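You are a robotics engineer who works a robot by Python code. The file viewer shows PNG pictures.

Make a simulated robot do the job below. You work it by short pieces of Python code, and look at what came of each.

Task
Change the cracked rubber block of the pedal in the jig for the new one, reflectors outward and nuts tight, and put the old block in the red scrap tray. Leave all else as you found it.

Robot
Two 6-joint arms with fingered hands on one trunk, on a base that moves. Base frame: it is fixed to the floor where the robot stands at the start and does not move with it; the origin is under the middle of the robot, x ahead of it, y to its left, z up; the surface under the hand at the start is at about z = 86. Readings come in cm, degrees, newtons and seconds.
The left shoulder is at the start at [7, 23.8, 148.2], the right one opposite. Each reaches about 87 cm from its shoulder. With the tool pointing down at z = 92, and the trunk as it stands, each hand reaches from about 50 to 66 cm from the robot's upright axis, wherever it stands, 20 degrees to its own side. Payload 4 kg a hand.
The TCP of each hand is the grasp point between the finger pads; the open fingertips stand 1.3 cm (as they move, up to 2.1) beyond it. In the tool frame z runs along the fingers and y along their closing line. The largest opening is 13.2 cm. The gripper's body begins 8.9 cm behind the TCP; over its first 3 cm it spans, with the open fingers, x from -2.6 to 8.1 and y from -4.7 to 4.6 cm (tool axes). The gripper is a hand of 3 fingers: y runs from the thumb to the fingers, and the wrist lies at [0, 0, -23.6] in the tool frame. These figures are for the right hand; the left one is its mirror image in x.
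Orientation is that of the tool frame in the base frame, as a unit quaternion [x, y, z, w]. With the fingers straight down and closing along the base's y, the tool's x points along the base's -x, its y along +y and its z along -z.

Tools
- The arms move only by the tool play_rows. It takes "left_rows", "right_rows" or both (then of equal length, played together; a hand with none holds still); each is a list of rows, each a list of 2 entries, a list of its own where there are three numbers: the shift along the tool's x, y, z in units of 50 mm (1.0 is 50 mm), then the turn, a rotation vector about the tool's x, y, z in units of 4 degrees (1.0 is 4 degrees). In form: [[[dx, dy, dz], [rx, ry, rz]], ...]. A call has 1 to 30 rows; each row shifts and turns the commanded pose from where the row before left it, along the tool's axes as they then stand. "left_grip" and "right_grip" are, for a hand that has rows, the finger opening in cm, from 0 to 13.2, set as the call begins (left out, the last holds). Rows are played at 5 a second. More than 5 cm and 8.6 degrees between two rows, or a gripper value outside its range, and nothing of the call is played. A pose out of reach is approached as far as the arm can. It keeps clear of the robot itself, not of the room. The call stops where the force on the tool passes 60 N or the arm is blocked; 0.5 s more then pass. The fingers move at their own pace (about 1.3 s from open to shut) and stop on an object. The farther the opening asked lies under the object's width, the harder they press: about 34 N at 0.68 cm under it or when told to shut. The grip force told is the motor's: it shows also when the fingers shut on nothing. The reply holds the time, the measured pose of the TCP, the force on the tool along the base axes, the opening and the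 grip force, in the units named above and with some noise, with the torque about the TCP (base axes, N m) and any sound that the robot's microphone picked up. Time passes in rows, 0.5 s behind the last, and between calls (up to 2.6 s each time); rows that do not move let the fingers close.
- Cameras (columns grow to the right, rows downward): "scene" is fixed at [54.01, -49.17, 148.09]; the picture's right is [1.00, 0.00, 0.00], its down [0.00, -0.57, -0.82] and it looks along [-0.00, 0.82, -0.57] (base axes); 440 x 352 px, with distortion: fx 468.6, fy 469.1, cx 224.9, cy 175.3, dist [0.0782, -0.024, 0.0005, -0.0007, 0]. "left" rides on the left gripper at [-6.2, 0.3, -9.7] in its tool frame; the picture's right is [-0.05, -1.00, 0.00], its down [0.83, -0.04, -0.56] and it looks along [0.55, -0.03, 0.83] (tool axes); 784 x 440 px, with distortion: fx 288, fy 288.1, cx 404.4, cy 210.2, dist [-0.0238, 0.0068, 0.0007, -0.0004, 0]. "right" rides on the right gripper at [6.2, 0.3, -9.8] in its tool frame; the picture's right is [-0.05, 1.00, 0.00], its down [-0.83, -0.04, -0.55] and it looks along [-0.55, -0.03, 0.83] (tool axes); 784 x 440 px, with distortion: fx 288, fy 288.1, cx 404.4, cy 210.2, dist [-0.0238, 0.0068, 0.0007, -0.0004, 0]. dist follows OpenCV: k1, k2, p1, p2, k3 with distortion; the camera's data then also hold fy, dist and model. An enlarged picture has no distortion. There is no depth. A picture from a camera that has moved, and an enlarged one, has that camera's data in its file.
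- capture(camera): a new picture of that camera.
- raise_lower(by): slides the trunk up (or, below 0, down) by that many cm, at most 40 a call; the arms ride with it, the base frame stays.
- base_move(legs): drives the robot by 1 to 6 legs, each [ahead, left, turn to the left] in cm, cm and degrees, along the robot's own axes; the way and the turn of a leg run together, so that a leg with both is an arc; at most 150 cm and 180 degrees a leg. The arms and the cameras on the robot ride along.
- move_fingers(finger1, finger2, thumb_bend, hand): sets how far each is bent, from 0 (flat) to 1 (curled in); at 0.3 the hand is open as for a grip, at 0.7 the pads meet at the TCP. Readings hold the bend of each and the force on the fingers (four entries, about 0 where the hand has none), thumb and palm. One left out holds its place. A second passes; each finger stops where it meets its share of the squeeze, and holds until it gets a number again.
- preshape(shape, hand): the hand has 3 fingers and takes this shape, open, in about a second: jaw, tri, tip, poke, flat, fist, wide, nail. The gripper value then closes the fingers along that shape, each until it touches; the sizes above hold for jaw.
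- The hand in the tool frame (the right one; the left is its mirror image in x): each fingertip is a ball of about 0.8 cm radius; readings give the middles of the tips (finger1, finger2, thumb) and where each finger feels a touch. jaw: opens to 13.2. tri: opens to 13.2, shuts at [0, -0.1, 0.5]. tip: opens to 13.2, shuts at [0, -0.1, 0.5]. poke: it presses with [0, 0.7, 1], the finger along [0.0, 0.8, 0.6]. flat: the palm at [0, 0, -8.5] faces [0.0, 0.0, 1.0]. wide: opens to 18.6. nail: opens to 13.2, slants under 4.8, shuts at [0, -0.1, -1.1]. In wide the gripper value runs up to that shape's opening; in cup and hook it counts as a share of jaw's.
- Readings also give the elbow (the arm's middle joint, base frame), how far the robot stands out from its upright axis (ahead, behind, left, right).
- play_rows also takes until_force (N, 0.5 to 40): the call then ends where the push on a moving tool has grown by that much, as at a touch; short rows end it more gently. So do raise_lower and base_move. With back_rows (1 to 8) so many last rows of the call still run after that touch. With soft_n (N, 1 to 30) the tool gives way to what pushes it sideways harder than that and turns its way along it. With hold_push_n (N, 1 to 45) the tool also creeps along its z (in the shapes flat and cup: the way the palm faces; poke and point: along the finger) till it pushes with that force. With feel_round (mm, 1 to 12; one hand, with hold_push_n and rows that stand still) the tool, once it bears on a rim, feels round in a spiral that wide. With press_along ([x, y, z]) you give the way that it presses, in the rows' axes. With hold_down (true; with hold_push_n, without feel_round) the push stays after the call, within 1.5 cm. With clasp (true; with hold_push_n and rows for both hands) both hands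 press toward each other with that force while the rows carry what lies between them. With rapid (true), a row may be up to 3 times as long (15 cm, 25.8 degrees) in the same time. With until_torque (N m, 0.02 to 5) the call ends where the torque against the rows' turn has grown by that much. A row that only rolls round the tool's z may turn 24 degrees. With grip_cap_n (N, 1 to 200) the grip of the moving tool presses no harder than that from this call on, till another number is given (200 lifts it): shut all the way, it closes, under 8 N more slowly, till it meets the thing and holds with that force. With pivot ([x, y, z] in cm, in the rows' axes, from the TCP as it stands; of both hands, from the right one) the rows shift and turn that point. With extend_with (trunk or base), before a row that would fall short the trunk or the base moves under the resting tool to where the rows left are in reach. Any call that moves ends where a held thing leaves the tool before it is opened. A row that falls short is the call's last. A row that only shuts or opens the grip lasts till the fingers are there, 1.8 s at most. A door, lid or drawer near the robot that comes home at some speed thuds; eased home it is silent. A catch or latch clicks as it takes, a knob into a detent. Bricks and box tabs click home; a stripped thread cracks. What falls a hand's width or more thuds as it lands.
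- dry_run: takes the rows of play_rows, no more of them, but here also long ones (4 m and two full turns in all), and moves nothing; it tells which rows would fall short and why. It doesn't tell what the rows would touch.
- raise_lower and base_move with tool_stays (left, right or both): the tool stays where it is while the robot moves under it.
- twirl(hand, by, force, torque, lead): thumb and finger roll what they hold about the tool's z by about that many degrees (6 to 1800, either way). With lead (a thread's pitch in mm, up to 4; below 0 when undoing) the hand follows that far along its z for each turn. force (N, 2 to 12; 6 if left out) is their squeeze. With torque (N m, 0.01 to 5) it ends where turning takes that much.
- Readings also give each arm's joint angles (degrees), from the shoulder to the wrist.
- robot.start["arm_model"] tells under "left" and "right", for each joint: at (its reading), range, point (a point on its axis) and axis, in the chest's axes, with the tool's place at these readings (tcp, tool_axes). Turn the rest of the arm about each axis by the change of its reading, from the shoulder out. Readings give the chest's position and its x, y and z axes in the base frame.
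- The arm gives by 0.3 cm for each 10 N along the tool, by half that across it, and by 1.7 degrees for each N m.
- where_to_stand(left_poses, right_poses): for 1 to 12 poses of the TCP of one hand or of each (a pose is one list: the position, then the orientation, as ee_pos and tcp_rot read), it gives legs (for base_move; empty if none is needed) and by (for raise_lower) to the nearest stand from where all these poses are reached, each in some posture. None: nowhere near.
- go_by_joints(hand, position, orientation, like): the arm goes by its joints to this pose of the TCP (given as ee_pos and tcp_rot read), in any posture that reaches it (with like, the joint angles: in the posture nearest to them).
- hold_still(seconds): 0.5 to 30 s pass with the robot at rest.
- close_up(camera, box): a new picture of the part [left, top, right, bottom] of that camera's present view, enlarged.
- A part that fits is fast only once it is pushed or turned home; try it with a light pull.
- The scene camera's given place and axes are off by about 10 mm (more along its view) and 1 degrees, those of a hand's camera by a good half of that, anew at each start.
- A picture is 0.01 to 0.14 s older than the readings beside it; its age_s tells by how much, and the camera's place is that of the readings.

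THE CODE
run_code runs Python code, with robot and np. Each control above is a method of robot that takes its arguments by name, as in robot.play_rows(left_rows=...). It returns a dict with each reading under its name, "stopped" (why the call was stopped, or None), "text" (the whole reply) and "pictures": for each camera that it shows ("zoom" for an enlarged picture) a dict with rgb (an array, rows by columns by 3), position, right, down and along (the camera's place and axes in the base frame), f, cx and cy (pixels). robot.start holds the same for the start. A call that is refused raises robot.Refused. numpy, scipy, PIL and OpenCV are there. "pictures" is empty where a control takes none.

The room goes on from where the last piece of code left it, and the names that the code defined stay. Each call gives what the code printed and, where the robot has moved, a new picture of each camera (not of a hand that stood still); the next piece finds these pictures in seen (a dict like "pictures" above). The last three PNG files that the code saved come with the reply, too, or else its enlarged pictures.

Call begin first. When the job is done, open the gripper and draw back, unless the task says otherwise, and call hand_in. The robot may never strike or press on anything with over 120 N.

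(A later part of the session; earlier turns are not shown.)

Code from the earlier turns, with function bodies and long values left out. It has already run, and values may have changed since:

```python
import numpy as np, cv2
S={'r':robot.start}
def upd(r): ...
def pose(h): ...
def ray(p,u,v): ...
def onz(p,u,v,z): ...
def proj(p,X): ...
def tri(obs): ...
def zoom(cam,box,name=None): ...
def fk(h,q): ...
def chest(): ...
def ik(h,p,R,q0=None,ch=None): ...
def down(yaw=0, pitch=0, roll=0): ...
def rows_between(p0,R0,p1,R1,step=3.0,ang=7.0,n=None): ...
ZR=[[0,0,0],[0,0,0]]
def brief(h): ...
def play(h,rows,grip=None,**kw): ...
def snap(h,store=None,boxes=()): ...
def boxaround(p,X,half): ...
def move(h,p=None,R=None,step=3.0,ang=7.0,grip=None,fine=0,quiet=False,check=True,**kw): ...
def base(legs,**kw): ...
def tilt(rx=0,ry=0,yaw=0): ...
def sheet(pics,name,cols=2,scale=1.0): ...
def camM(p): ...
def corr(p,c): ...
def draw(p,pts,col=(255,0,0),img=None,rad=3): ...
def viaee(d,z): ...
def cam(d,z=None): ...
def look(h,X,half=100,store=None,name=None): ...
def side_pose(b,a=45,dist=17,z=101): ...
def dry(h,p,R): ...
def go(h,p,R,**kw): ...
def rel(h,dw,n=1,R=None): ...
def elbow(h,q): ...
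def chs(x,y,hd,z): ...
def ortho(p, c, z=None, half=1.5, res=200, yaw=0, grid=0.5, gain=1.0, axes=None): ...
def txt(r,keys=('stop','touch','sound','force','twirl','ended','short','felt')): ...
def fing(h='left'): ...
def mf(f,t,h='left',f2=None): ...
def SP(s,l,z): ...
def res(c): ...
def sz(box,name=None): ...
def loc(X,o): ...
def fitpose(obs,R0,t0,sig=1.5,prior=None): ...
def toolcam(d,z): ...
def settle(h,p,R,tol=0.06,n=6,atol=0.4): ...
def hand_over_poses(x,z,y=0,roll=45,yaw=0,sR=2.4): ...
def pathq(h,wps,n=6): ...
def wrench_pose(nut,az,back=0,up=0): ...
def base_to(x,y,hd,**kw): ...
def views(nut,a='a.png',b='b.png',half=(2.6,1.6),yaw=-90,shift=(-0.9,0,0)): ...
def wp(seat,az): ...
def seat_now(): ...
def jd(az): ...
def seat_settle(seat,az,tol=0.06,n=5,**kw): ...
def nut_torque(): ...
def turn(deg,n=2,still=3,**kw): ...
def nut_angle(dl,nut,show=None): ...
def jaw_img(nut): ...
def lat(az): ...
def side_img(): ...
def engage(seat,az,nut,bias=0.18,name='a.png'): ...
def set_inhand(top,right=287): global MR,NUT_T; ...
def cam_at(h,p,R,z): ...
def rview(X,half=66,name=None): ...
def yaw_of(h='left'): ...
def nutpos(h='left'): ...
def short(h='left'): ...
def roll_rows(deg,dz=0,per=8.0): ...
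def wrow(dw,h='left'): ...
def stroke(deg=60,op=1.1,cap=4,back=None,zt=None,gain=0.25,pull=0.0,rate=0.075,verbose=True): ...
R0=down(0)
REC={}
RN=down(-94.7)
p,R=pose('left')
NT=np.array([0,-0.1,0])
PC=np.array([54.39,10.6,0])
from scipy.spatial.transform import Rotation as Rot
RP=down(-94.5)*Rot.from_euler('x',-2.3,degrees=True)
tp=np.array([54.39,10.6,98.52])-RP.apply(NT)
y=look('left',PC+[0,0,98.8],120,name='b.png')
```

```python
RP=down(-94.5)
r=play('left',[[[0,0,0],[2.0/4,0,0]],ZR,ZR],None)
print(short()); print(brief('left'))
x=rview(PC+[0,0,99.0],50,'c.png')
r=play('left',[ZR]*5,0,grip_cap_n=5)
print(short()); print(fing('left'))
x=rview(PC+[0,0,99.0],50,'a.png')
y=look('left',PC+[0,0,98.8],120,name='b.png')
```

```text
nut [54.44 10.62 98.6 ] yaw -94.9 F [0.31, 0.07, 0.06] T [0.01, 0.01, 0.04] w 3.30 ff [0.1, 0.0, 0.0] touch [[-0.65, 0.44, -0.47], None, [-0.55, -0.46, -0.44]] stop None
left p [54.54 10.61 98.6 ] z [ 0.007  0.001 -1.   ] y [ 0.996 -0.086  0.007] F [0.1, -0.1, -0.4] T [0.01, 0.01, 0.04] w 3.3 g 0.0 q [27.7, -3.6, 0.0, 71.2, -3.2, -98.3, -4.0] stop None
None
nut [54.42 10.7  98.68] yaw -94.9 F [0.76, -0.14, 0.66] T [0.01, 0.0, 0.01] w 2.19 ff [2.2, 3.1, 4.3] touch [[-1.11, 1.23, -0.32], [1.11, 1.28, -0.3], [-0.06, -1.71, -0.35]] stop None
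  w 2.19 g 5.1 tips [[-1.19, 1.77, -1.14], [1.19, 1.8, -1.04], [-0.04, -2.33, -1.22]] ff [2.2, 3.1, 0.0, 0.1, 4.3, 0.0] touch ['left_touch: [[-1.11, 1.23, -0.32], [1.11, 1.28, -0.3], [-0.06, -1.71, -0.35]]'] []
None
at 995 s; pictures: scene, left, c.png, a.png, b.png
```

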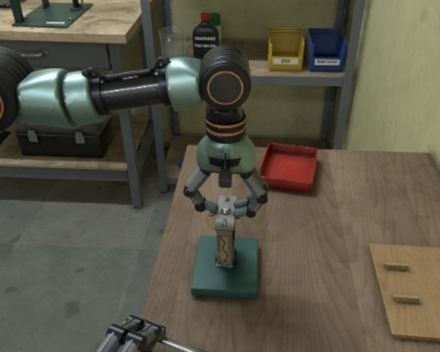

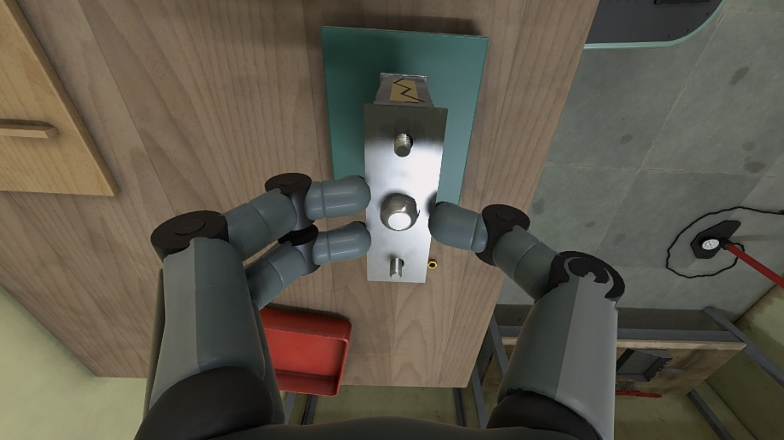

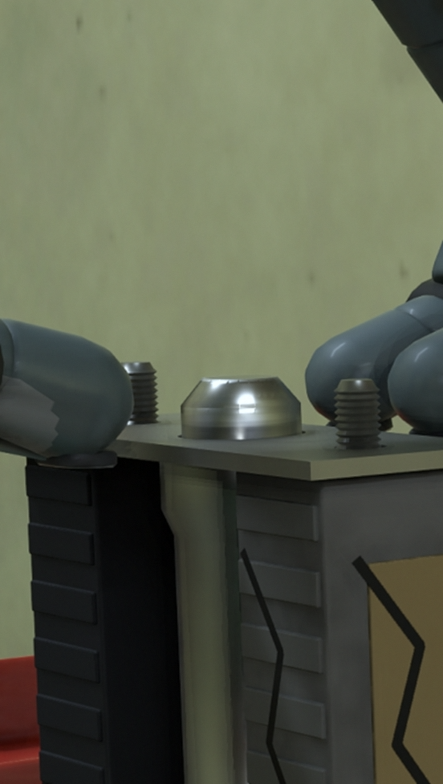

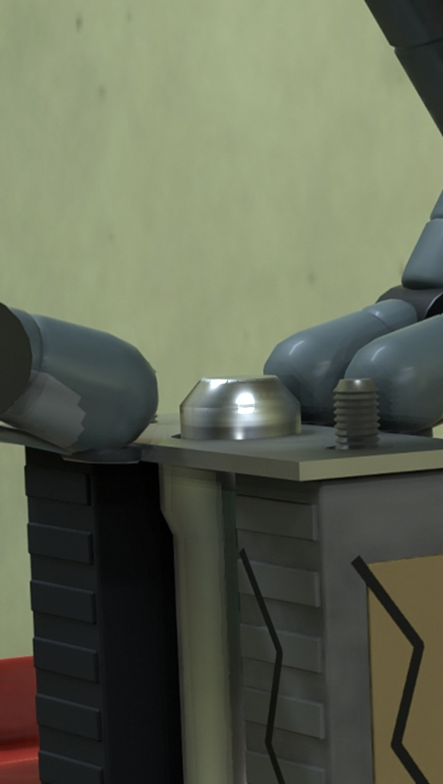

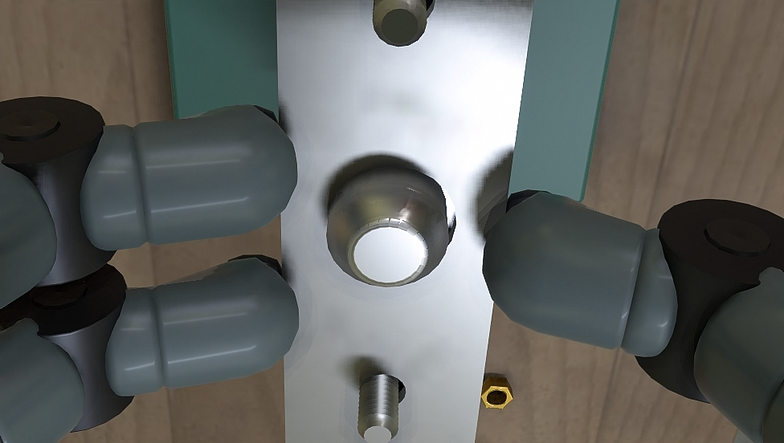

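```python
REC['plate_pick']=(pose('left'),S['r']['left_joint angles'],S['r']['chest position']); REC['plate_pick_img']=y
r=play('left',[wrow([0.06,0,0])]+[[[0,0,-0.06/5],[0,0,0]]]*8+[ZR]*2,None,until_force=4)
print(short())
x=rview(PC+[0,0,99.0],50,'c.png')
if not r['stopped']:
    r=play('left',[[[0,0,-0.12/5],[0,0,0]]]*12+[ZR]*2,None,until_force=4)
    print(short()); print(fing('left'))
x=rview(PC+[0,0,99.8],66,'a.png')
y=look('left',nutpos(),200,name='b.png'); REC['plate_up_img']=y
```

```text
nut [54.54 10.74 98.94] yaw -94.9 F [0.82, 0.15, -0.68] T [0.01, 0.02, 0.01] w 2.11 ff [2.4, 3.0, 3.9] touch [[-1.08, 1.31, -0.3], [1.14, 1.25, -0.28], [0.0, -1.67, -0.31]] stop None
nut [ 54.6   10.68 100.5 ] yaw -94.9 F [-0.16, -0.22, -0.06] T [-0.01, 0.03, -0.01] w 2.08 ff [1.4, 3.0, 4.4] touch [[-1.17, 1.26, -0.37], [1.14, 1.27, -0.34], [0.03, -1.7, -0.29]] stop None
  w 2.08 g 4.9 tips [[-1.22, 1.83, -0.97], [1.19, 1.8, -1.04], [0.01, -2.31, -1.12]] ff [1.4, 3.0, 0.0, 0.1, 4.4, 0.0] touch ['left_touch: [[-1.17, 1.26, -0.37], [1.14, 1.27, -0.34], [0.03, -1.7, -0.29]]'] []
None
at 1002 s; pictures: scene, left, c.png, a.png, b.png
```

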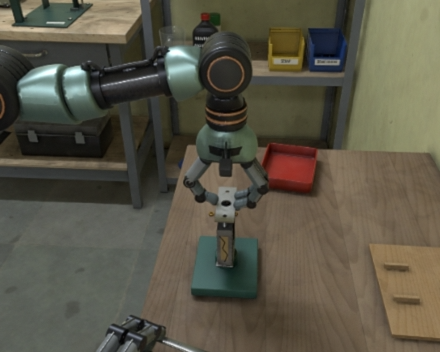

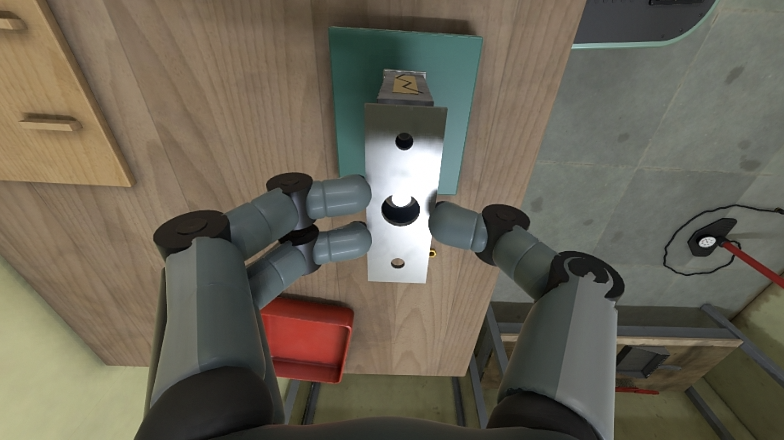

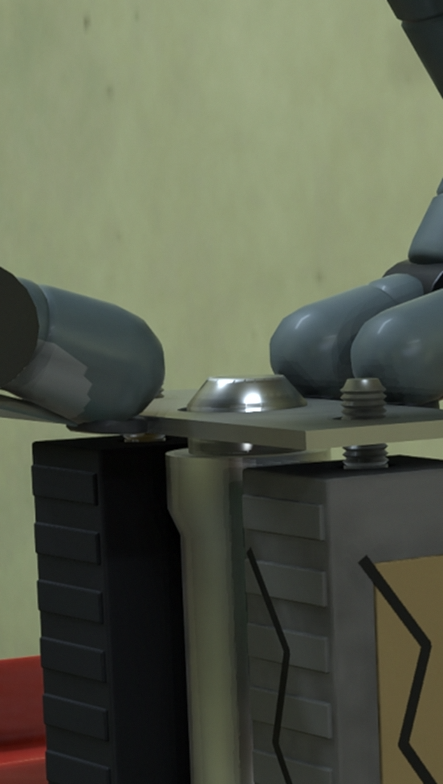

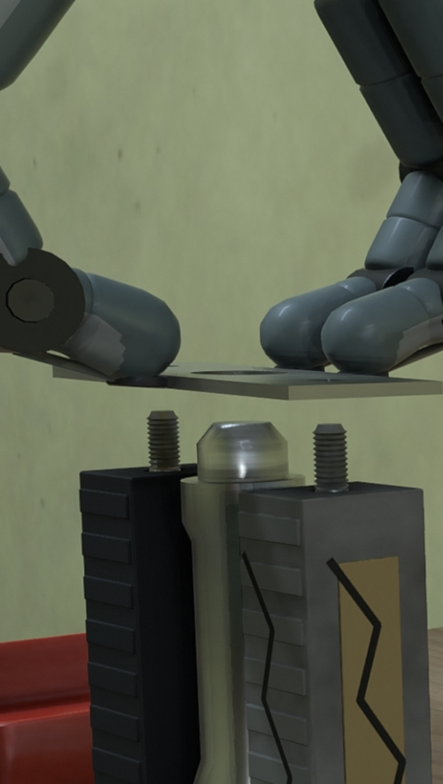

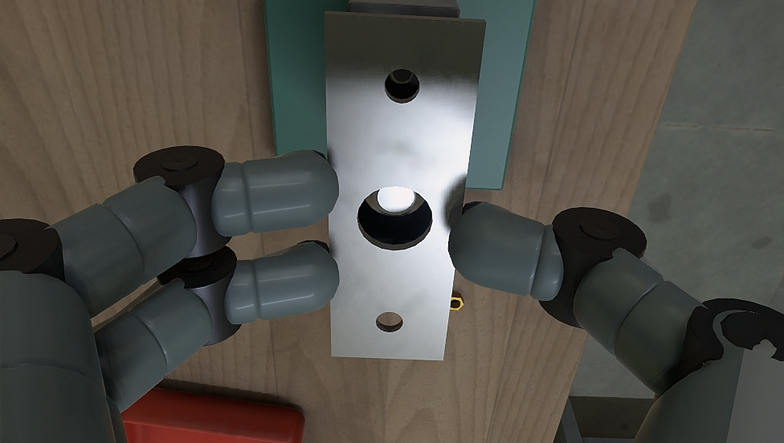

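```python
p,R=pose('left')
go('left',p+[0,0,2.5],RP,step=1.0)
go('left',np.array([51,33.5,101.0]),RP,step=1.5,ang=5)
go('left',np.array([51,33.5,87.0]),RP,step=1.5,ang=5)
print(short())
r=play('left',[[[0,0,0.1/5],[0,0,0]]]*22,None,until_force=1.5)
print(short()); print(brief('left'))
y=look('left',nutpos(),200,name='b.png')
```

```text
left p [ 54.64  10.74 102.92] z [-0.001  0.001 -1.   ] y [ 0.997 -0.078 -0.001] F [-0.7, -1.1, -0.1] T [-0.01, 0.05, -0.01] w 2.08 g 5.0 q [29.3, -3.7, 0.0, 76.7, -3.4, -105.9, -3.8] stop None
left p [ 50.9   33.62 100.99] z [-0.003  0.    -1.   ] y [ 0.997 -0.078 -0.003] F [0.0, -0.1, -0.8] T [0.0, -0.01, -0.01] w 2.08 g 4.7 q [24.6, 26.7, 0.0, 72.6, 24.4, -98.9, -12.4] stop None
left p [51.   33.48 86.98] z [ 0.006 -0.003 -1.   ] y [ 0.997 -0.075  0.006] F [0.0, 0.0, -0.4] T [0.0, -0.03, -0.02] w 2.1 g 4.8 q [30.5, 19.9, 0.0, 39.9, 18.0, -72.4, -20.6] stop None
nut [50.9  33.49 86.98] yaw -94.3 F [0.09, 0.18, -0.64] T [0.0, -0.03, -0.02] w 2.10 ff [2.4, 2.8, 5.1] touch [[-1.18, 1.32, -0.31], [1.02, 1.3, -0.32], [0.14, -1.74, -0.38]] stop None
STOPPED stopped in row 13 (left hand): the force on the tool changed by as much as was asked; the commanded pose now lies on the row's line, as far along as the tool got
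nut [50.81 33.36 85.93] yaw -94.3 F [0.09, 0.18, -0.64] T [0.01, 0.0, -0.01] w 2.11 ff [2.4, 2.8, 5.3] touch [[-1.15, 1.33, -0.34], [1.05, 1.34, -0.27], [0.11, -1.68, -0.27]] stop stopped in row 13 (left hand): the force on the tool changed by as much as was asked; the commanded pose now lies on the row's line, as far along as the tool got
left p [50.91 33.35 85.93] z [ 0.006 -0.003 -1.   ] y [ 0.997 -0.075  0.006] F [-0.4, -0.6, -0.4] T [0.01, 0.0, -0.01] w 2.11 g 4.7 q [32.3, 19.3, 0.0, 34.8, 17.6, -69.1, -21.6] stop stopped in row 13 (left hand): the force on the tool changed by as much as was asked; the commanded pose now lies on the row's line, as far along as the tool got
None
at 1013 s; pictures: scene, left, b.png
```

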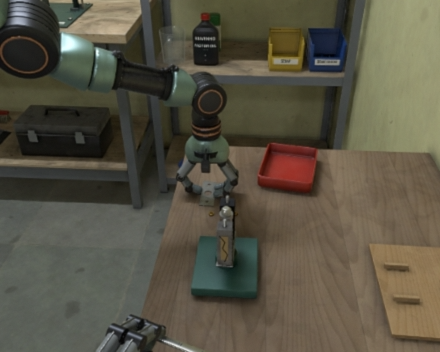

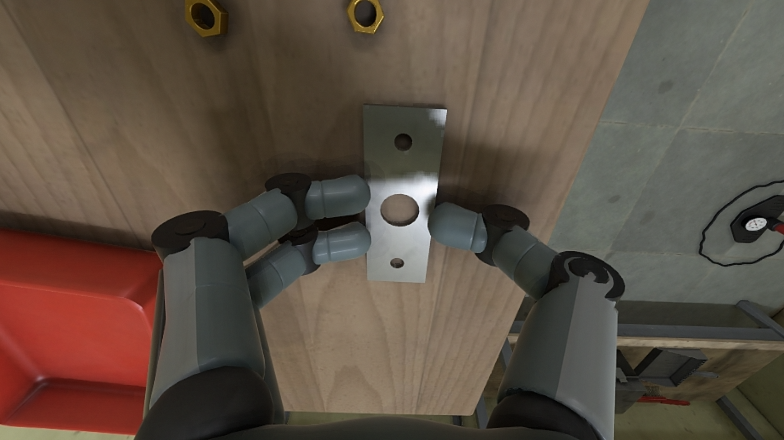

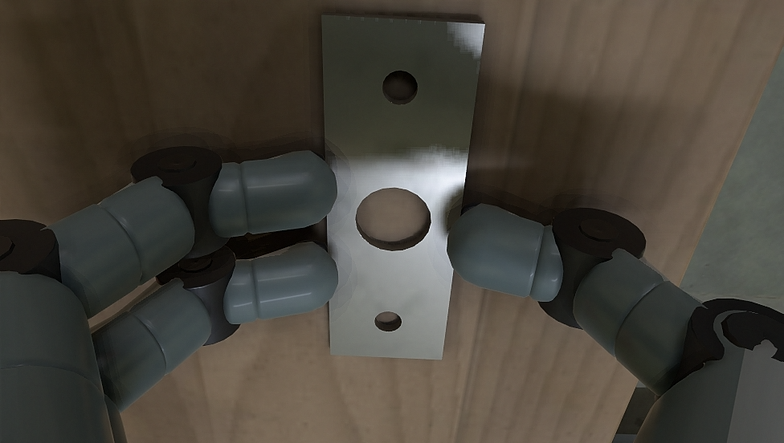

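```python
REC['plate_put']=(pose('left'),S['r']['left_joint angles'],S['r']['chest position']); REC['plate_put_img']=y
r=play('left',[ZR,ZR,ZR],3.6)
REC['plate_open']=look('left',nutpos(),200)
r=play('left',[[[0,0,-0.5/5],[0,0,0]]]*4+[ZR],None)
REC['plate_up']=look('left',REC['plate_put'][0][0],200,name='c.png')
go('left',np.array([52,30,104.0]),RP,step=2.5,ang=5)
upd(robot.preshape(shape='jaw',hand='left'))
NT=np.array([0,-0.05,0])
RCn=np.array([54.15,7.53,0])
tp=RCn+[0,0,102.5]-RP.apply(NT)
go('left',tp+[0,0,1.5],RP,step=2.5,grip=5.0,grip_cap_n=12)
go('left',tp,RP,step=1.5)
settle('left',tp,RP)
print(short()); print(fing('left'))
y=look('left',RCn+[0,0,98.6],120,name='b.png')
x=rview(PC+[0,0,96.5],80,'a.png')
```

```text
left p [ 51.84  30.12 104.02] z [-0.003  0.    -1.   ] y [ 0.997 -0.078 -0.003] F [0.1, 0.6, -0.4] T [0.04, 0.02, 0.0] w 3.36 g 0.1 q [26.5, 23.2, 0.0, 77.4, 21.3, -104.8, -9.7] stop None
left p [ 54.54   7.5  104.13] z [-0.003  0.    -1.   ] y [ 0.997 -0.078 -0.003] F [-0.6, 0.2, -0.3] T [0.03, 0.01, 0.0] w 5.01 g 0.1 q [29.6, -8.3, 0.0, 77.6, -7.5, -107.3, -2.8] stop None
left p [ 53.99   7.61 102.3 ] z [ 0.004 -0.002 -1.   ] y [ 0.996 -0.086  0.004] F [0.1, 0.1, -0.6] T [0.0, -0.05, -0.03] w 5.01 g 0.2 q [27.9, -8.1, 0.0, 77.1, -7.4, -104.8, -3.3] stop None
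left p [ 54.27   7.47 102.6 ] z [ 0.  0. -1.] y [ 0.997 -0.078  0.   ] F [-0.6, -0.1, -0.1] T [-0.02, 0.0, 0.0] w 5.01 g 0.1 q [28.5, -8.1, 0.0, 76.5, -7.4, -105.0, -2.7] stop None
nut [ 54.22   7.47 102.6 ] yaw -94.5 F [0.3, -0.14, 0.0] T [-0.02, 0.0, 0.0] w 5.01 ff [0.0, 0.0, 0.0] touch [[-1.25, 1.33, -0.31], [1.13, 1.3, -0.31], [0.08, -1.68, -0.3]] stop None
  w 5.01 g 0.1 tips [[-1.2, 3.29, 0.45], [1.11, 3.22, 0.48], [0.01, -3.41, 0.42]] ff [0.0, 0.0, 0.0, 0.0, 0.0, 0.1] touch [] []
None
at 1029 s; pictures: scene, left, c.png, b.png, a.png
```

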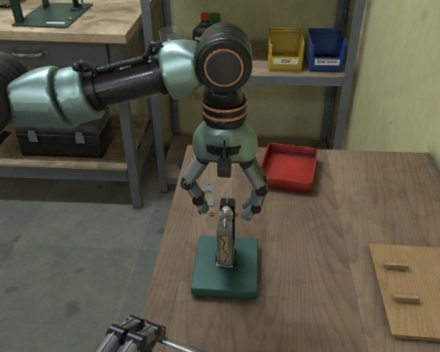

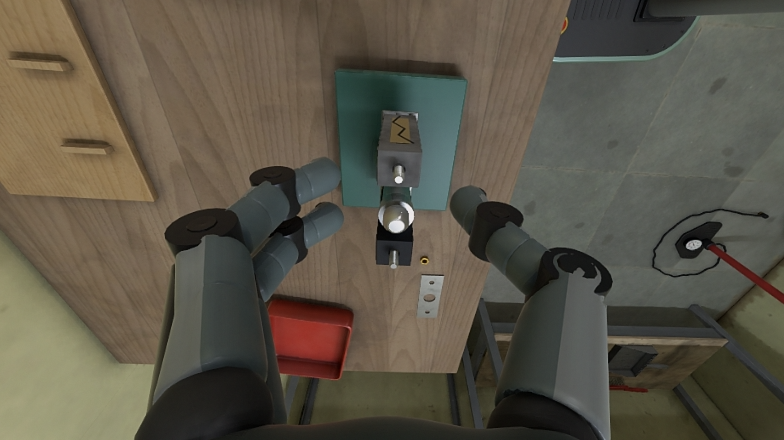

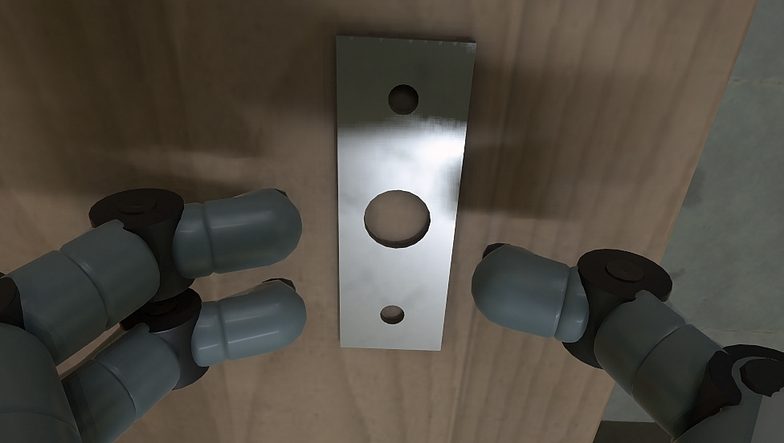

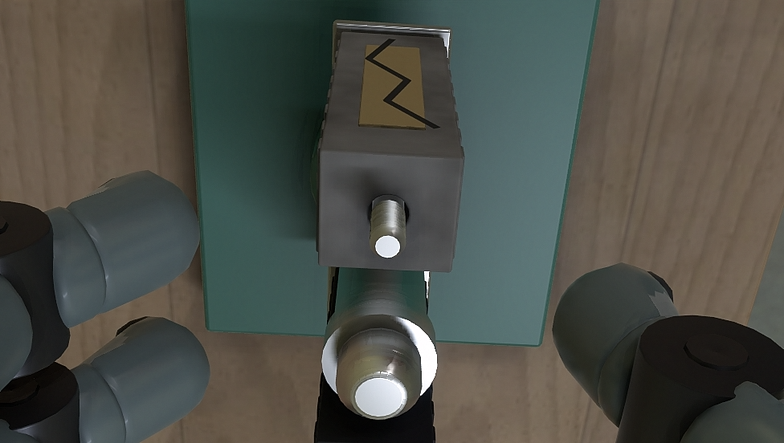

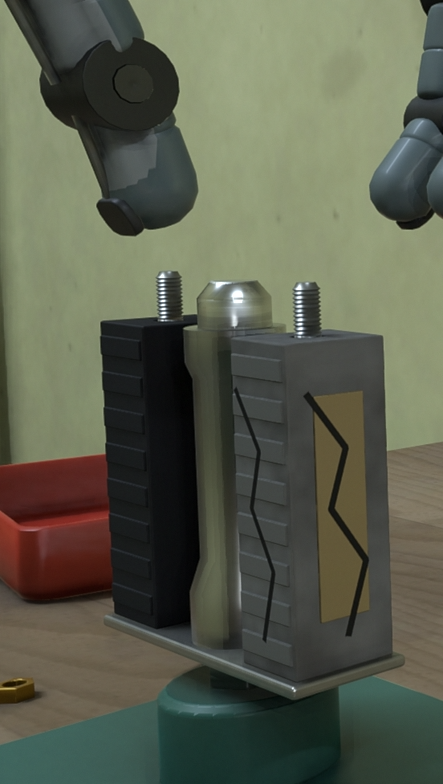

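```python
pz=cam(y,0)
print('rod tip',onz(pz,388,246,99.73),'cap',onz(pz,380,397,99.64))
for uv in [(321,150),(463,158),(454,271),(319,264)]: print(np.round(onz(pz,*uv,98.58),2))
tp=RCn+[0,0,96.7]-RP.apply(NT)
go('left',tp,RP,step=1.0,until_force=4,grip=4.2)
settle('left',tp,RP)
r=play('left',[ZR]*6,0,grip_cap_n=10)
print(short()); print(fing('left'))
y=look('left',RCn+[0,0,98.6],120,name='b.png')
x=rview(PC+[0,0,96.5],80,'a.png')
```

```text
rod tip [54.19705928  7.38369661 99.73      ] cap [54.43660096 10.45664328 99.64      ]
[55.27  6.18 98.58]
[52.93  6.38 98.58]
[53.06  8.5  98.58]
[55.45  8.29 98.58]
left p [54.08  7.69 96.52] z [ 0.  0. -1.] y [ 0.997 -0.078  0.   ] F [-0.1, -0.5, -0.3] T [0.0, -0.01, 0.0] w 4.21 g 0.1 q [27.4, -7.2, 0.0, 67.6, -6.5, -95.0, -1.9] stop None
left p [54.17  7.53 96.62] z [ 0.004  0.001 -1.   ] y [ 0.997 -0.078  0.004] F [-0.4, 0.4, 0.1] T [0.03, -0.01, -0.02] w 4.21 g 0.1 q [27.1, -7.5, 0.0, 68.0, -6.8, -94.8, -1.9] stop None
nut [54.09  7.52 96.61] yaw -94.5 F [-0.34, -0.15, 0.03] T [-0.02, 0.0, 0.0] w 2.01 ff [3.9, 4.9, 9.3] touch [[-1.01, 1.19, 0.41], [1.13, 1.2, 0.52], [0.1, -1.21, 0.43]] stop None
  w 2.01 g 10.3 tips [[-1.17, 1.89, 0.48], [1.18, 1.76, 0.49], [0.01, -1.82, 0.37]] ff [3.9, 4.9, 0.0, 0.0, 9.3, 0.1] touch ['left_touch: [[-1.01, 1.19, 0.41], [1.13, 1.2, 0.52], [0.1, -1.21, 0.43]]'] []
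None
at 1038 s; pictures: scene, left, b.png, a.png
```

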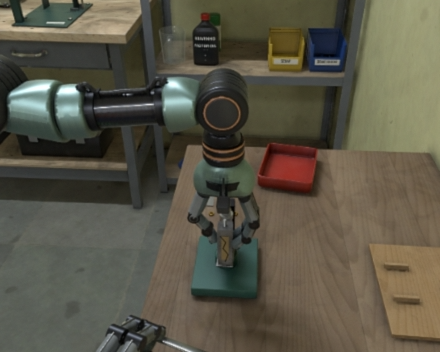

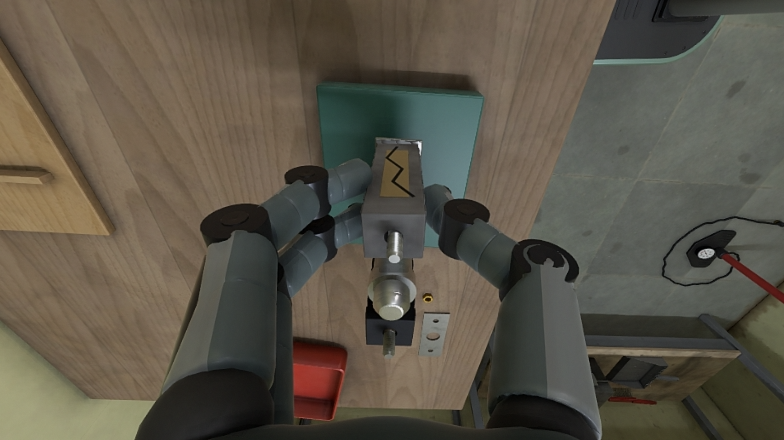

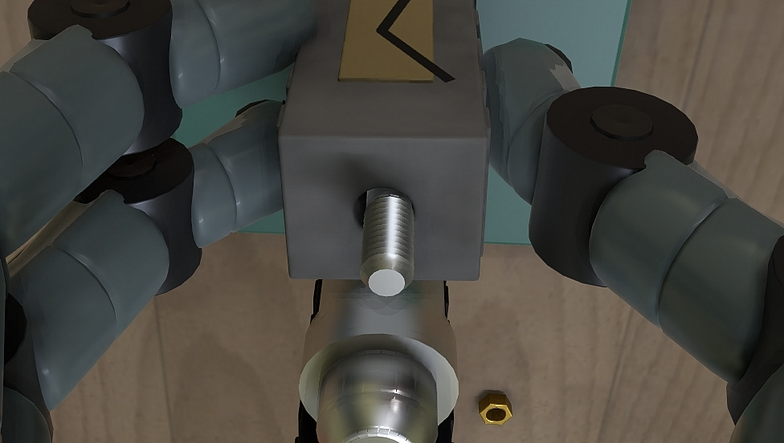

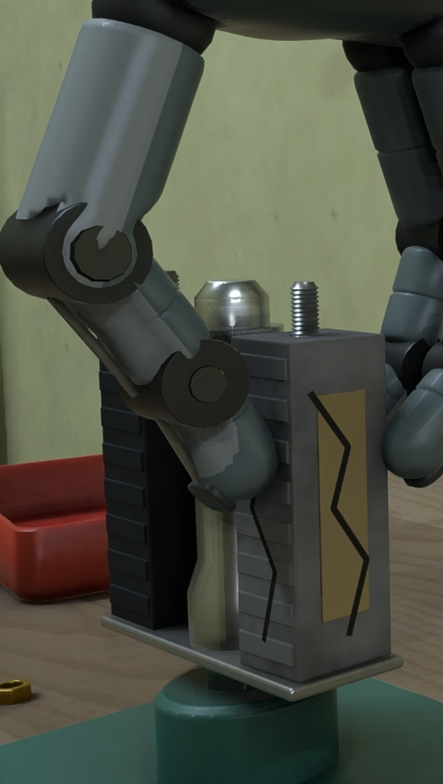

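```python
REC['old_pick']=(pose('left'),S['r']['left_joint angles'],S['r']['chest position']); REC['old_pick_img']=y; REC['old_side']=x
r=play('left',[[[0,0,-0.25/5],[0,0,0]]]*12+[ZR]*2,None,until_force=6)
print(short())
x=rview(PC+[0,0,96.5],80,'c.png')
if not r['stopped']:
    r=play('left',[[[0,0,-0.35/5],[0,0,0]]]*20+[ZR]*2,None,until_force=6)
    print(short()); print(brief('left'))
x=rview(PC+[0,0,99],100,'a.png')
y=look('left',RCn+[0,0,99.6],120,name='b.png')
```

```text
nut [54.07  7.55 99.56] yaw -94.5 F [-0.04, 0.4, -0.48] T [0.02, -0.02, 0.03] w 1.91 ff [4.3, 4.5, 9.0] touch [[-1.01, 1.33, 0.51], [1.1, 1.25, 0.45], [-0.05, -1.24, 0.4]] stop None
nut [ 54.05   7.3  106.79] yaw -94.5 F [0.2, -0.21, -0.48] T [0.02, 0.02, 0.02] w 1.91 ff [4.3, 4.7, 9.0] touch [[-0.96, 1.27, 0.44], [1.12, 1.21, 0.52], [0.0, -1.19, 0.4]] stop None
left p [ 54.1    7.3  106.79] z [ 0.004  0.001 -1.   ] y [ 0.997 -0.078  0.004] F [0.8, -0.2, -0.1] T [0.02, 0.02, 0.02] w 1.91 g 9.8 q [29.7, -9.0, 0.0, 82.2, -8.5, -111.5, -3.4] stop None
None
at 1047 s; pictures: scene, left, c.png, a.png, b.png
```

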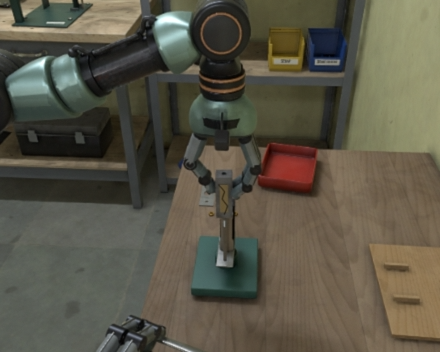

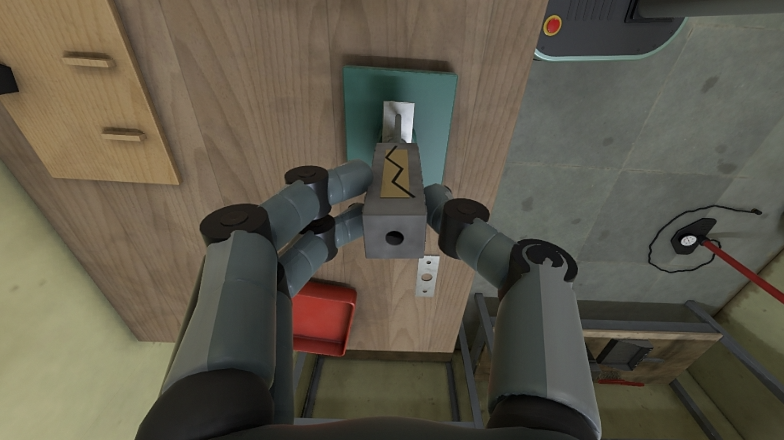

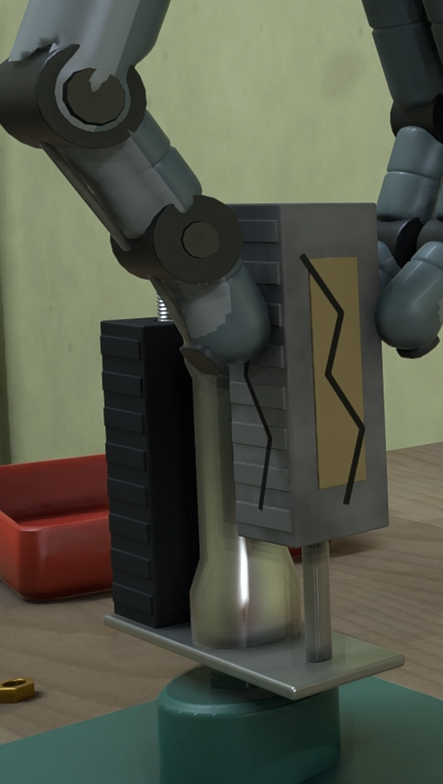

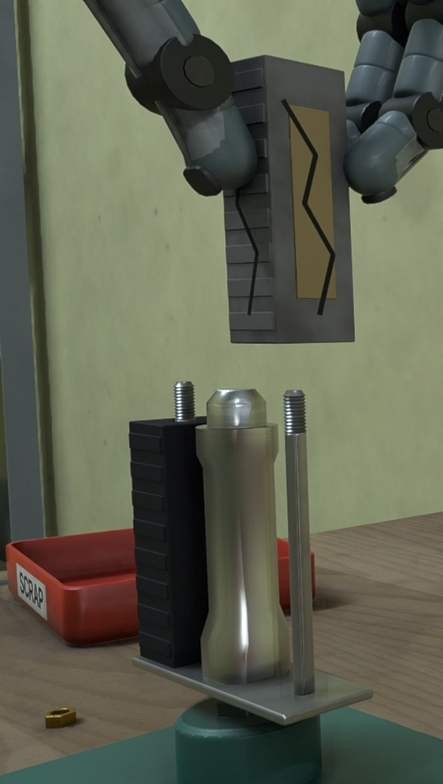

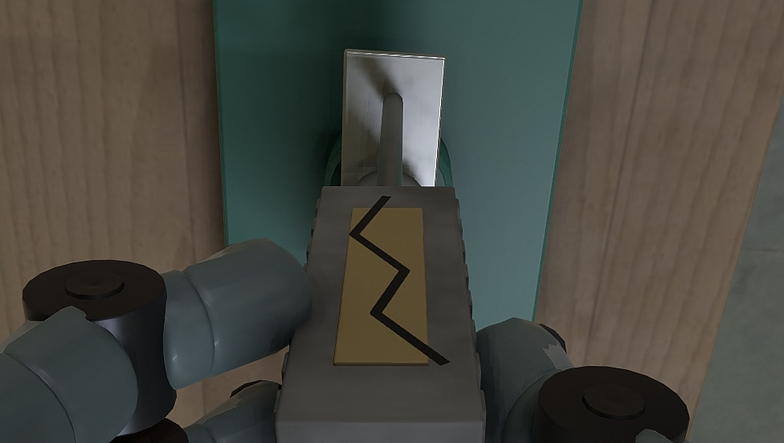

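```python
def lean(yaw,t): return down(yaw)*Rot.from_euler('y',-t,degrees=True)
RT=lean(45,55)
TC=np.array([69.4,40.4,86.4])
for tz in (147.3,140,137):
    ch=chs(-2.09,-10.65,0.2,tz)
    print(tz,[(np.round(ik('left',np.array(X),RT,ch=ch)[0]),round(ik('left',np.array(X),RT,ch=ch)[1],2)) for X in [(66,37,103),(68.7,39.7,90.3)]])
go('left',np.array([56,20,107.5]),down(-60),step=2,ang=6)
go('left',np.array([60,30,107.0]),lean(20,20),step=2,ang=6)
go('left',np.array([66,37,103.0]),RT,step=2,ang=6)
y=snap('left')
zt=sz([240,130,340,210],'c.png')
```

```text
147.3 [(array([ 26.,  12.,   0.,  62., -33., -50., 146.]), 0.0), (array([ 40.,  12.,   0.,  19., -54., -25., 172.]), 3.93)]
140 [(array([ 25.,  14.,   0.,  75., -26., -61., 138.]), 0.0), (array([ 40.,  12.,   0.,  27., -48., -32., 164.]), 0.0)]
137 [(array([ 26.,  14.,   0.,  79., -24., -65., 135.]), 0.0), (array([ 35.,  13.,   0.,  42., -38., -39., 153.]), 0.0)]
left p [ 56.01  20.04 107.35] z [-0.001 -0.002 -1.   ] y [ 0.87   0.494 -0.002] F [0.2, -0.8, 0.0] T [-0.02, 0.03, -0.01] w 1.91 g 9.9 q [34.1, 8.8, 0.0, 76.2, 7.7, -110.4, 27.1] stop None
left p [ 60.05  30.09 107.22] z [ 0.325  0.12  -0.938] y [-0.346  0.938  0.   ] F [-0.2, -0.4, -0.2] T [0.02, 0.02, -0.03] w 1.89 g 10.3 q [27.4, 20.1, 0.0, 81.0, 13.0, -89.4, 105.7] stop None
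left p [ 65.88  37.03 102.8 ] z [ 0.58   0.576 -0.576] y [-0.705  0.709 -0.002] F [0.0, -0.1, -0.9] T [-0.02, 0.0, -0.02] w 1.92 g 10.0 q [24.3, 11.7, 0.0, 64.3, -32.1, -50.0, 146.1] stop None
at 1055 s; pictures: scene, left, c.png
```

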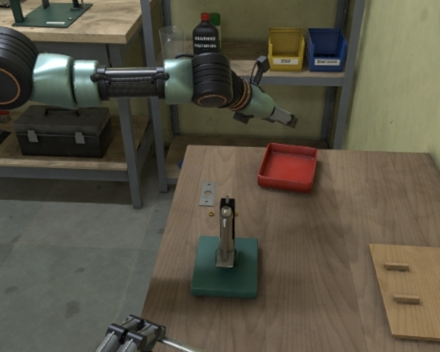

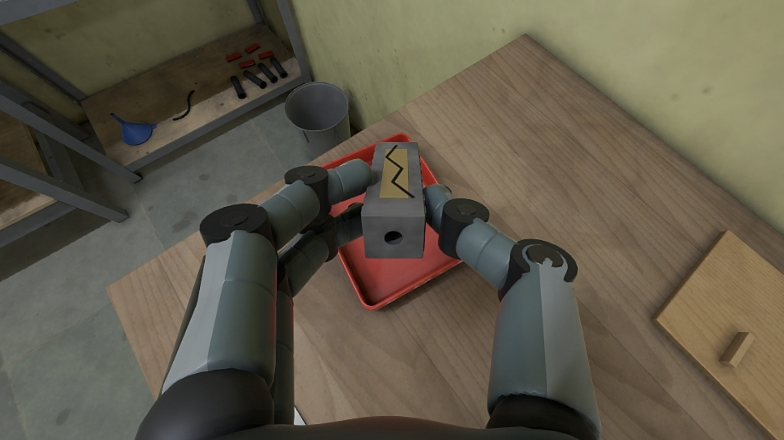

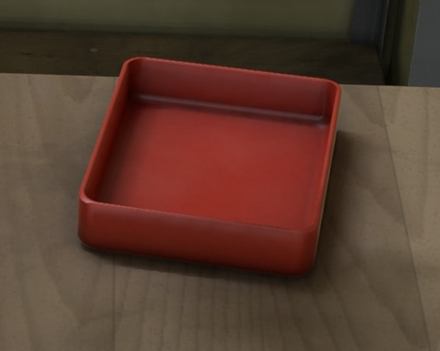

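```python
pl=cam(y)
print('near corner',tri([(zt,78,201),(pl,371,311)]) if True else 0)
print('far corner',tri([(zt,341,84),(pl,405,133)]))
for zz in (88.5,89,89.5):
    print(zz,[np.round(onz(zt,*uv,zz)[:2],1) for uv in [(127,56),(341,84),(318,234),(78,201)]],[np.round(onz(pl,*uv,zz)[:2],1) for uv in [(371,311),(405,133)]])
print([np.round(onz(zt,*uv,86)[:2],1) for uv in [(80,248),(314,277)]])
```

```text
near corner (array([61.87988066, 35.66833526, 88.71664801]), [0.23, 0.23])
far corner (array([76.72912101, 46.71445004, 88.86476839]), [0.05, 0.05])
88.5 [array([65.4, 50.3]), array([76.8, 47.3]), array([73.2, 33.1]), array([61.7, 36. ])] [array([62.1, 35.7]), array([77. , 46.9])]
89 [array([65.3, 49.5]), array([76.6, 46.4]), array([73.1, 32.4]), array([61.6, 35.3])] [array([62.1, 35.6]), array([76.7, 46.7])]
89.5 [array([65.2, 48.6]), array([76.4, 45.6]), array([72.9, 31.7]), array([61.5, 34.6])] [array([62.1, 35.6]), array([76.4, 46.4])]
[array([61.9, 35.5]), array([73.3, 33. ])]
at 1055 s; pictures: none, as the robot has not moved
```

```python
upd(robot.raise_lower(by=-10,tool_stays='both')); print(S['r']['chest position'], S['r']['stopped'])
RT=lean(42,58)
go('left',np.array([69.1,41.0,96]),RT,step=2,ang=6)
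go('left',np.array([69.1,41.0,91.6]),RT,step=1,ang=6,until_force=3)
r=play('left',rel('left',[0,0,-2.5],17),None,until_force=1.5)
print(brief('left'))
zt=sz([230,100,350,200],'c.png')
x=rview([69,41,89],60,'a.png')
```

```text
[-1.65, -10.5, 137.37] None
left p [69.13 41.13 96.09] z [ 0.629  0.57  -0.529] y [-0.669  0.743  0.006] F [-0.1, 0.5, -0.6] T [0.0, -0.03, -0.01] w 1.98 g 10.0 q [30.5, 15.8, 0.0, 57.2, -28.9, -43.9, 142.3] stop None
left p [69.5  41.06 91.66] z [ 0.632  0.566 -0.53 ] y [-0.668  0.744 -0.001] F [-0.4, -0.2, -0.5] T [-0.01, 0.0, -0.01] w 1.93 g 9.9 q [33.1, 14.2, 0.0, 45.1, -37.0, -36.0, 151.1] stop None
STOPPED stopped in row 13 (left hand): the force on the tool changed by as much as was asked; the commanded pose now lies on the row's line, as far along as the tool got
left p [69.21 40.93 90.  ] z [ 0.629  0.57  -0.528] y [-0.671  0.742  0.001] F [0.0, 0.0, 0.3] T [0.0, -0.03, -0.02] w 1.93 g 10.2 q [34.5, 13.8, 0.0, 39.8, -41.4, -32.9, 155.7] stop stopped in row 13 (left hand): the force on the tool changed by as much as was asked; the commanded pose now lies on the row's line, as far along as the tool got
None
at 1065 s; pictures: scene, left, c.png, a.png
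```

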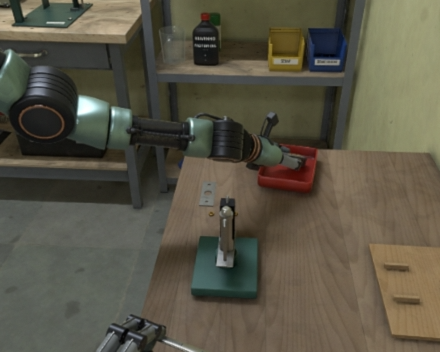

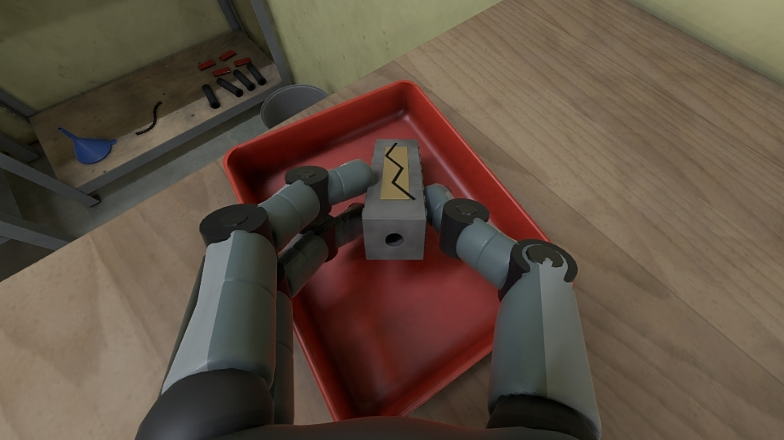

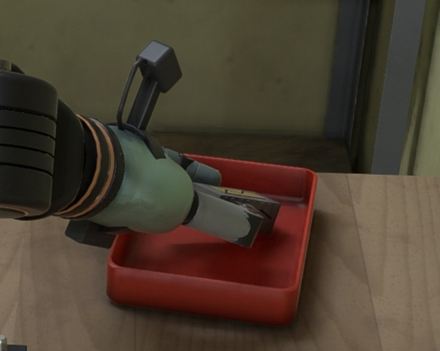

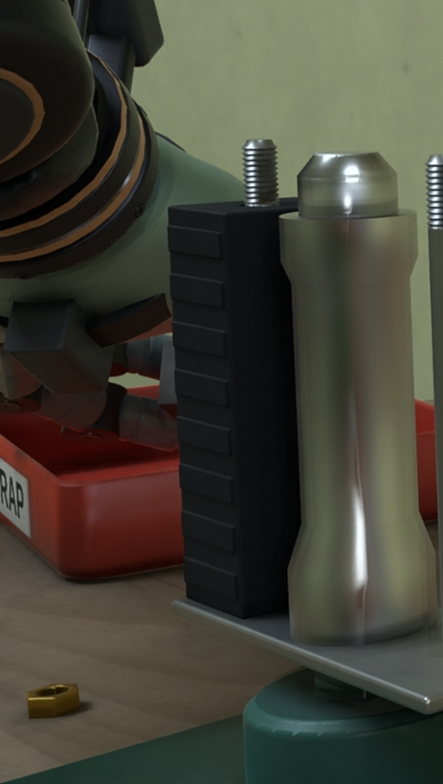

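```python
r=play('left',[ZR]*3,0,grip_cap_n=1)
print(fing('left'))
r=play('left',[ZR]*4,3.4)
print(txt(r))
r=play('left',rel('left',[-2,-2,9],6)+[ZR],None)
print(brief('left'))
zt=sz([230,100,350,200],'c.png')
```

```text
w 2.17 g 1.7 tips [[-1.24, 1.85, 0.38], [1.18, 1.75, 0.48], [0.03, -1.84, 0.42]] ff [1.2, 1.2, 0.1, 0.1, 2.4, 0.0] touch ['left_touch: [[-1.03, 1.3, 0.48], [1.08, 1.23, 0.47], [0.02, -1.21, 0.31]]'] []
None
  | left_mean force: [-0.07, 0.21, -0.11]
  | right_mean force: [0.25, -0.01, -0.44]
  | right_touch: [[1.08, 0.15, 0.39], [-1.17, 0.1, 0.29], [-0.03, -0.3, 0.32]]
  | left joints allow a turn about the tool's z of: [330.0, -10.0]
None
left p [67.41 38.8  99.13] z [ 0.63   0.568 -0.529] y [-0.67   0.742 -0.001] F [-0.3, 1.0, 0.4] T [0.01, -0.01, -0.01] w 3.18 g 0.2 q [25.2, 15.3, 0.0, 71.3, -25.9, -52.5, 138.6] stop None
None
at 1070 s; pictures: scene, left, c.png
```

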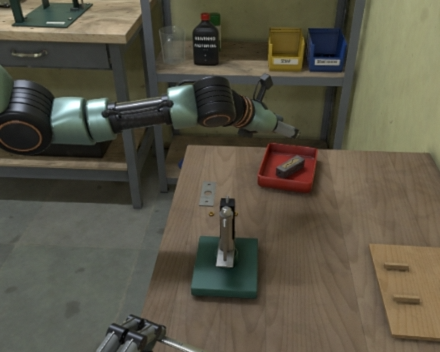

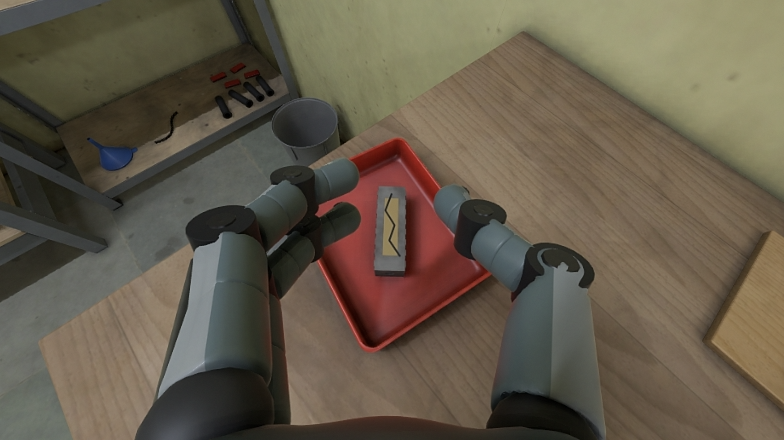

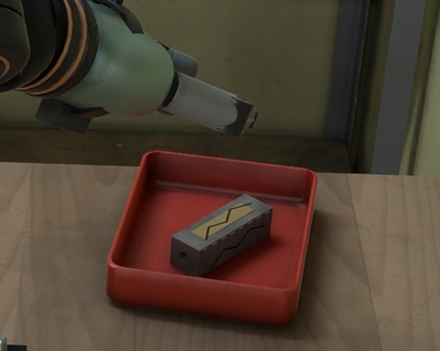

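```python
NB=np.array([93.3,3.6,92.2])
def elbow_of(h,q,ch):
    return None
for b in [(10.6,-3.1,-24.6),(10.6,-3.1,-35),(10.6,-6,-30)]:
  for tz in (130,135,140):
    out=[]
    for t in (20,30,40):
        q,e=ik('left',NB,lean(-20,t),q0=[40,0,0,50,0,-60,70],ch=chs(*b,tz))
        out.append((t,np.round(q).astype(int).tolist(),round(e,1)))
    print(b,tz,out)
for t in (20,30,40):
    for zz in (96.7,107):
        q,e=ik('left',np.array([54.15,7.5,zz]),lean(-94.5,t),q0=[30,0,0,70,0,-90,0],ch=chs(-2.1,-10.65,0.2,147.3))
        print(t,zz,np.round(q),round(e,2))
```

```text
(10.6, -3.1, -24.6) 130 [(20, [53, 16, 0, 41, 12, -76, 82], 0.0), (30, [42, 18, 0, 58, 16, -71, 85], 0.0), (40, [33, 19, 0, 67, 18, -62, 87], 0.0)]
(10.6, -3.1, -24.6) 135 [(20, [55, 15, 0, 29, 12, -66, 81], 0.0), (30, [42, 17, 0, 50, 16, -63, 83], 0.0), (40, [33, 18, 0, 60, 18, -54, 85], 0.0)]
(10.6, -3.1, -24.6) 140 [(20, [60, 14, 0, 11, 12, -51, 78], 0.9), (30, [44, 15, 0, 36, 16, -52, 80], 0.0), (40, [34, 16, 0, 48, 19, -44, 81], 0.0)]
(10.6, -3.1, -35) 130 [(20, [38, 32, 0, 59, 25, -82, 89], 0.0), (30, [28, 35, 0, 71, 29, -72, 94], 0.0), (40, [19, 37, 0, 79, 30, -61, 99], 0.0)]
(10.6, -3.1, -35) 135 [(20, [38, 30, 0, 52, 24, -74, 87], 0.0), (30, [27, 32, 0, 64, 28, -65, 92], 0.0), (40, [19, 34, 0, 72, 28, -54, 96], 0.0)]
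(10.6, -3.1, -35) 140 [(20, [39, 28, 0, 41, 23, -65, 84], 0.0), (30, [28, 30, 0, 55, 27, -57, 88], 0.0), (40, [20, 31, 0, 62, 27, -46, 92], 0.0)]
(10.6, -6, -30) 130 [(20, [44, 27, 0, 54, 22, -80, 84], 0.0), (30, [33, 30, 0, 66, 26, -72, 88], 0.0), (40, [25, 32, 0, 74, 28, -61, 92], 0.0)]
(10.6, -6, -30) 135 [(20, [43, 26, 0, 46, 21, -72, 82], 0.0), (30, [32, 28, 0, 59, 25, -65, 86], 0.0), (40, [24, 29, 0, 67, 28, -54, 89], 0.0)]
(10.6, -6, -30) 140 [(20, [47, 24, 0, 32, 20, -61, 78], 0.0), (30, [34, 26, 0, 49, 25, -56, 82], 0.0), (40, [25, 27, 0, 57, 28, -46, 84], 0.0)]
20 96.7 [ 29.   3.   0.  62.  22. -94.  -5.] 0.0
20 107 [  31.    3.    0.   78.   24. -110.    2.] 0.0
30 96.7 [ 31.   7.   0.  56.  35. -92.  -9.] 0.0
30 107 [  31.    8.    0.   74.   38. -107.    2.] 0.0
40 96.7 [ 34.  10.   0.  46.  47. -90. -15.] 0.0
40 107 [  32.   12.    0.   68.   51. -104.   -0.] 0.0
at 1070 s; pictures: none, as the robot has not moved
```

```python
go('left',np.array([62,25,108.0]),lean(10,35),step=2.5,ang=7,grip=6,grip_cap_n=10)
print(S['r']['left_elbow'],S['r']['right_elbow'])
base_to(10.6,-3.1,-24.6)
print(S['r']['robot x, y, heading'],S['r']['stopped']); print(brief('left')); print(brief('right'))
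RB=lean(-20,30)
go('left',NB+[0,0,0]-RB.apply([0,0,11]),RB,step=2.5,ang=7)
print(S['r']['left_elbow'])
y=look('left',[93.3,3.6,92],90,name='b.png')
```

```text
left p [ 61.79  25.35 107.83] z [ 0.566  0.1   -0.819] y [-0.175  0.985 -0.001] F [0.0, 0.9, -0.4] T [-0.02, 0.0, 0.02] w 5.95 g 0.1 q [25.9, 18.4, 0.0, 100.1, 12.5, -91.0, 101.1] stop None
[20.7, 23.43, 111.4] [3.46, -35.61, 105.44]
base [10.52, -2.77, -24.6] None [10.66, -2.82, 137.47]
[10.52, -2.78, -24.6] None
left p [ 83.31   2.63 107.72] z [ 0.554 -0.148 -0.819] y [0.258 0.966 0.   ] F [0.8, -0.2, 0.0] T [-0.01, -0.01, 0.02] w 5.97 g 0.0 q [25.9, 18.4, 0.0, 100.0, 12.5, -91.0, 101.2] stop None
None
right p [ 51.68 -25.85 100.64] z [ 0.763  0.64  -0.088] y [0.068 0.056 0.996] F [0.0, 0.3, -0.4] T [0.02, 0.02, 0.0] w 0.04 g 34.6 q [-8.7, 2.4, 0.0, 99.7, 86.3, -64.5, -86.5] stop None
None
left p [ 88.16   5.61 101.82] z [ 0.466 -0.172 -0.868] y [ 0.339  0.941 -0.004] F [0.1, 0.1, 0.1] T [-0.02, 0.01, 0.03] w 5.97 g 0.0 q [31.2, 22.2, 0.0, 79.5, 20.1, -81.5, 90.5] stop None
[48.31, 19.39, 113.52]
at 1078 s; pictures: scene, right, left, b.png
```

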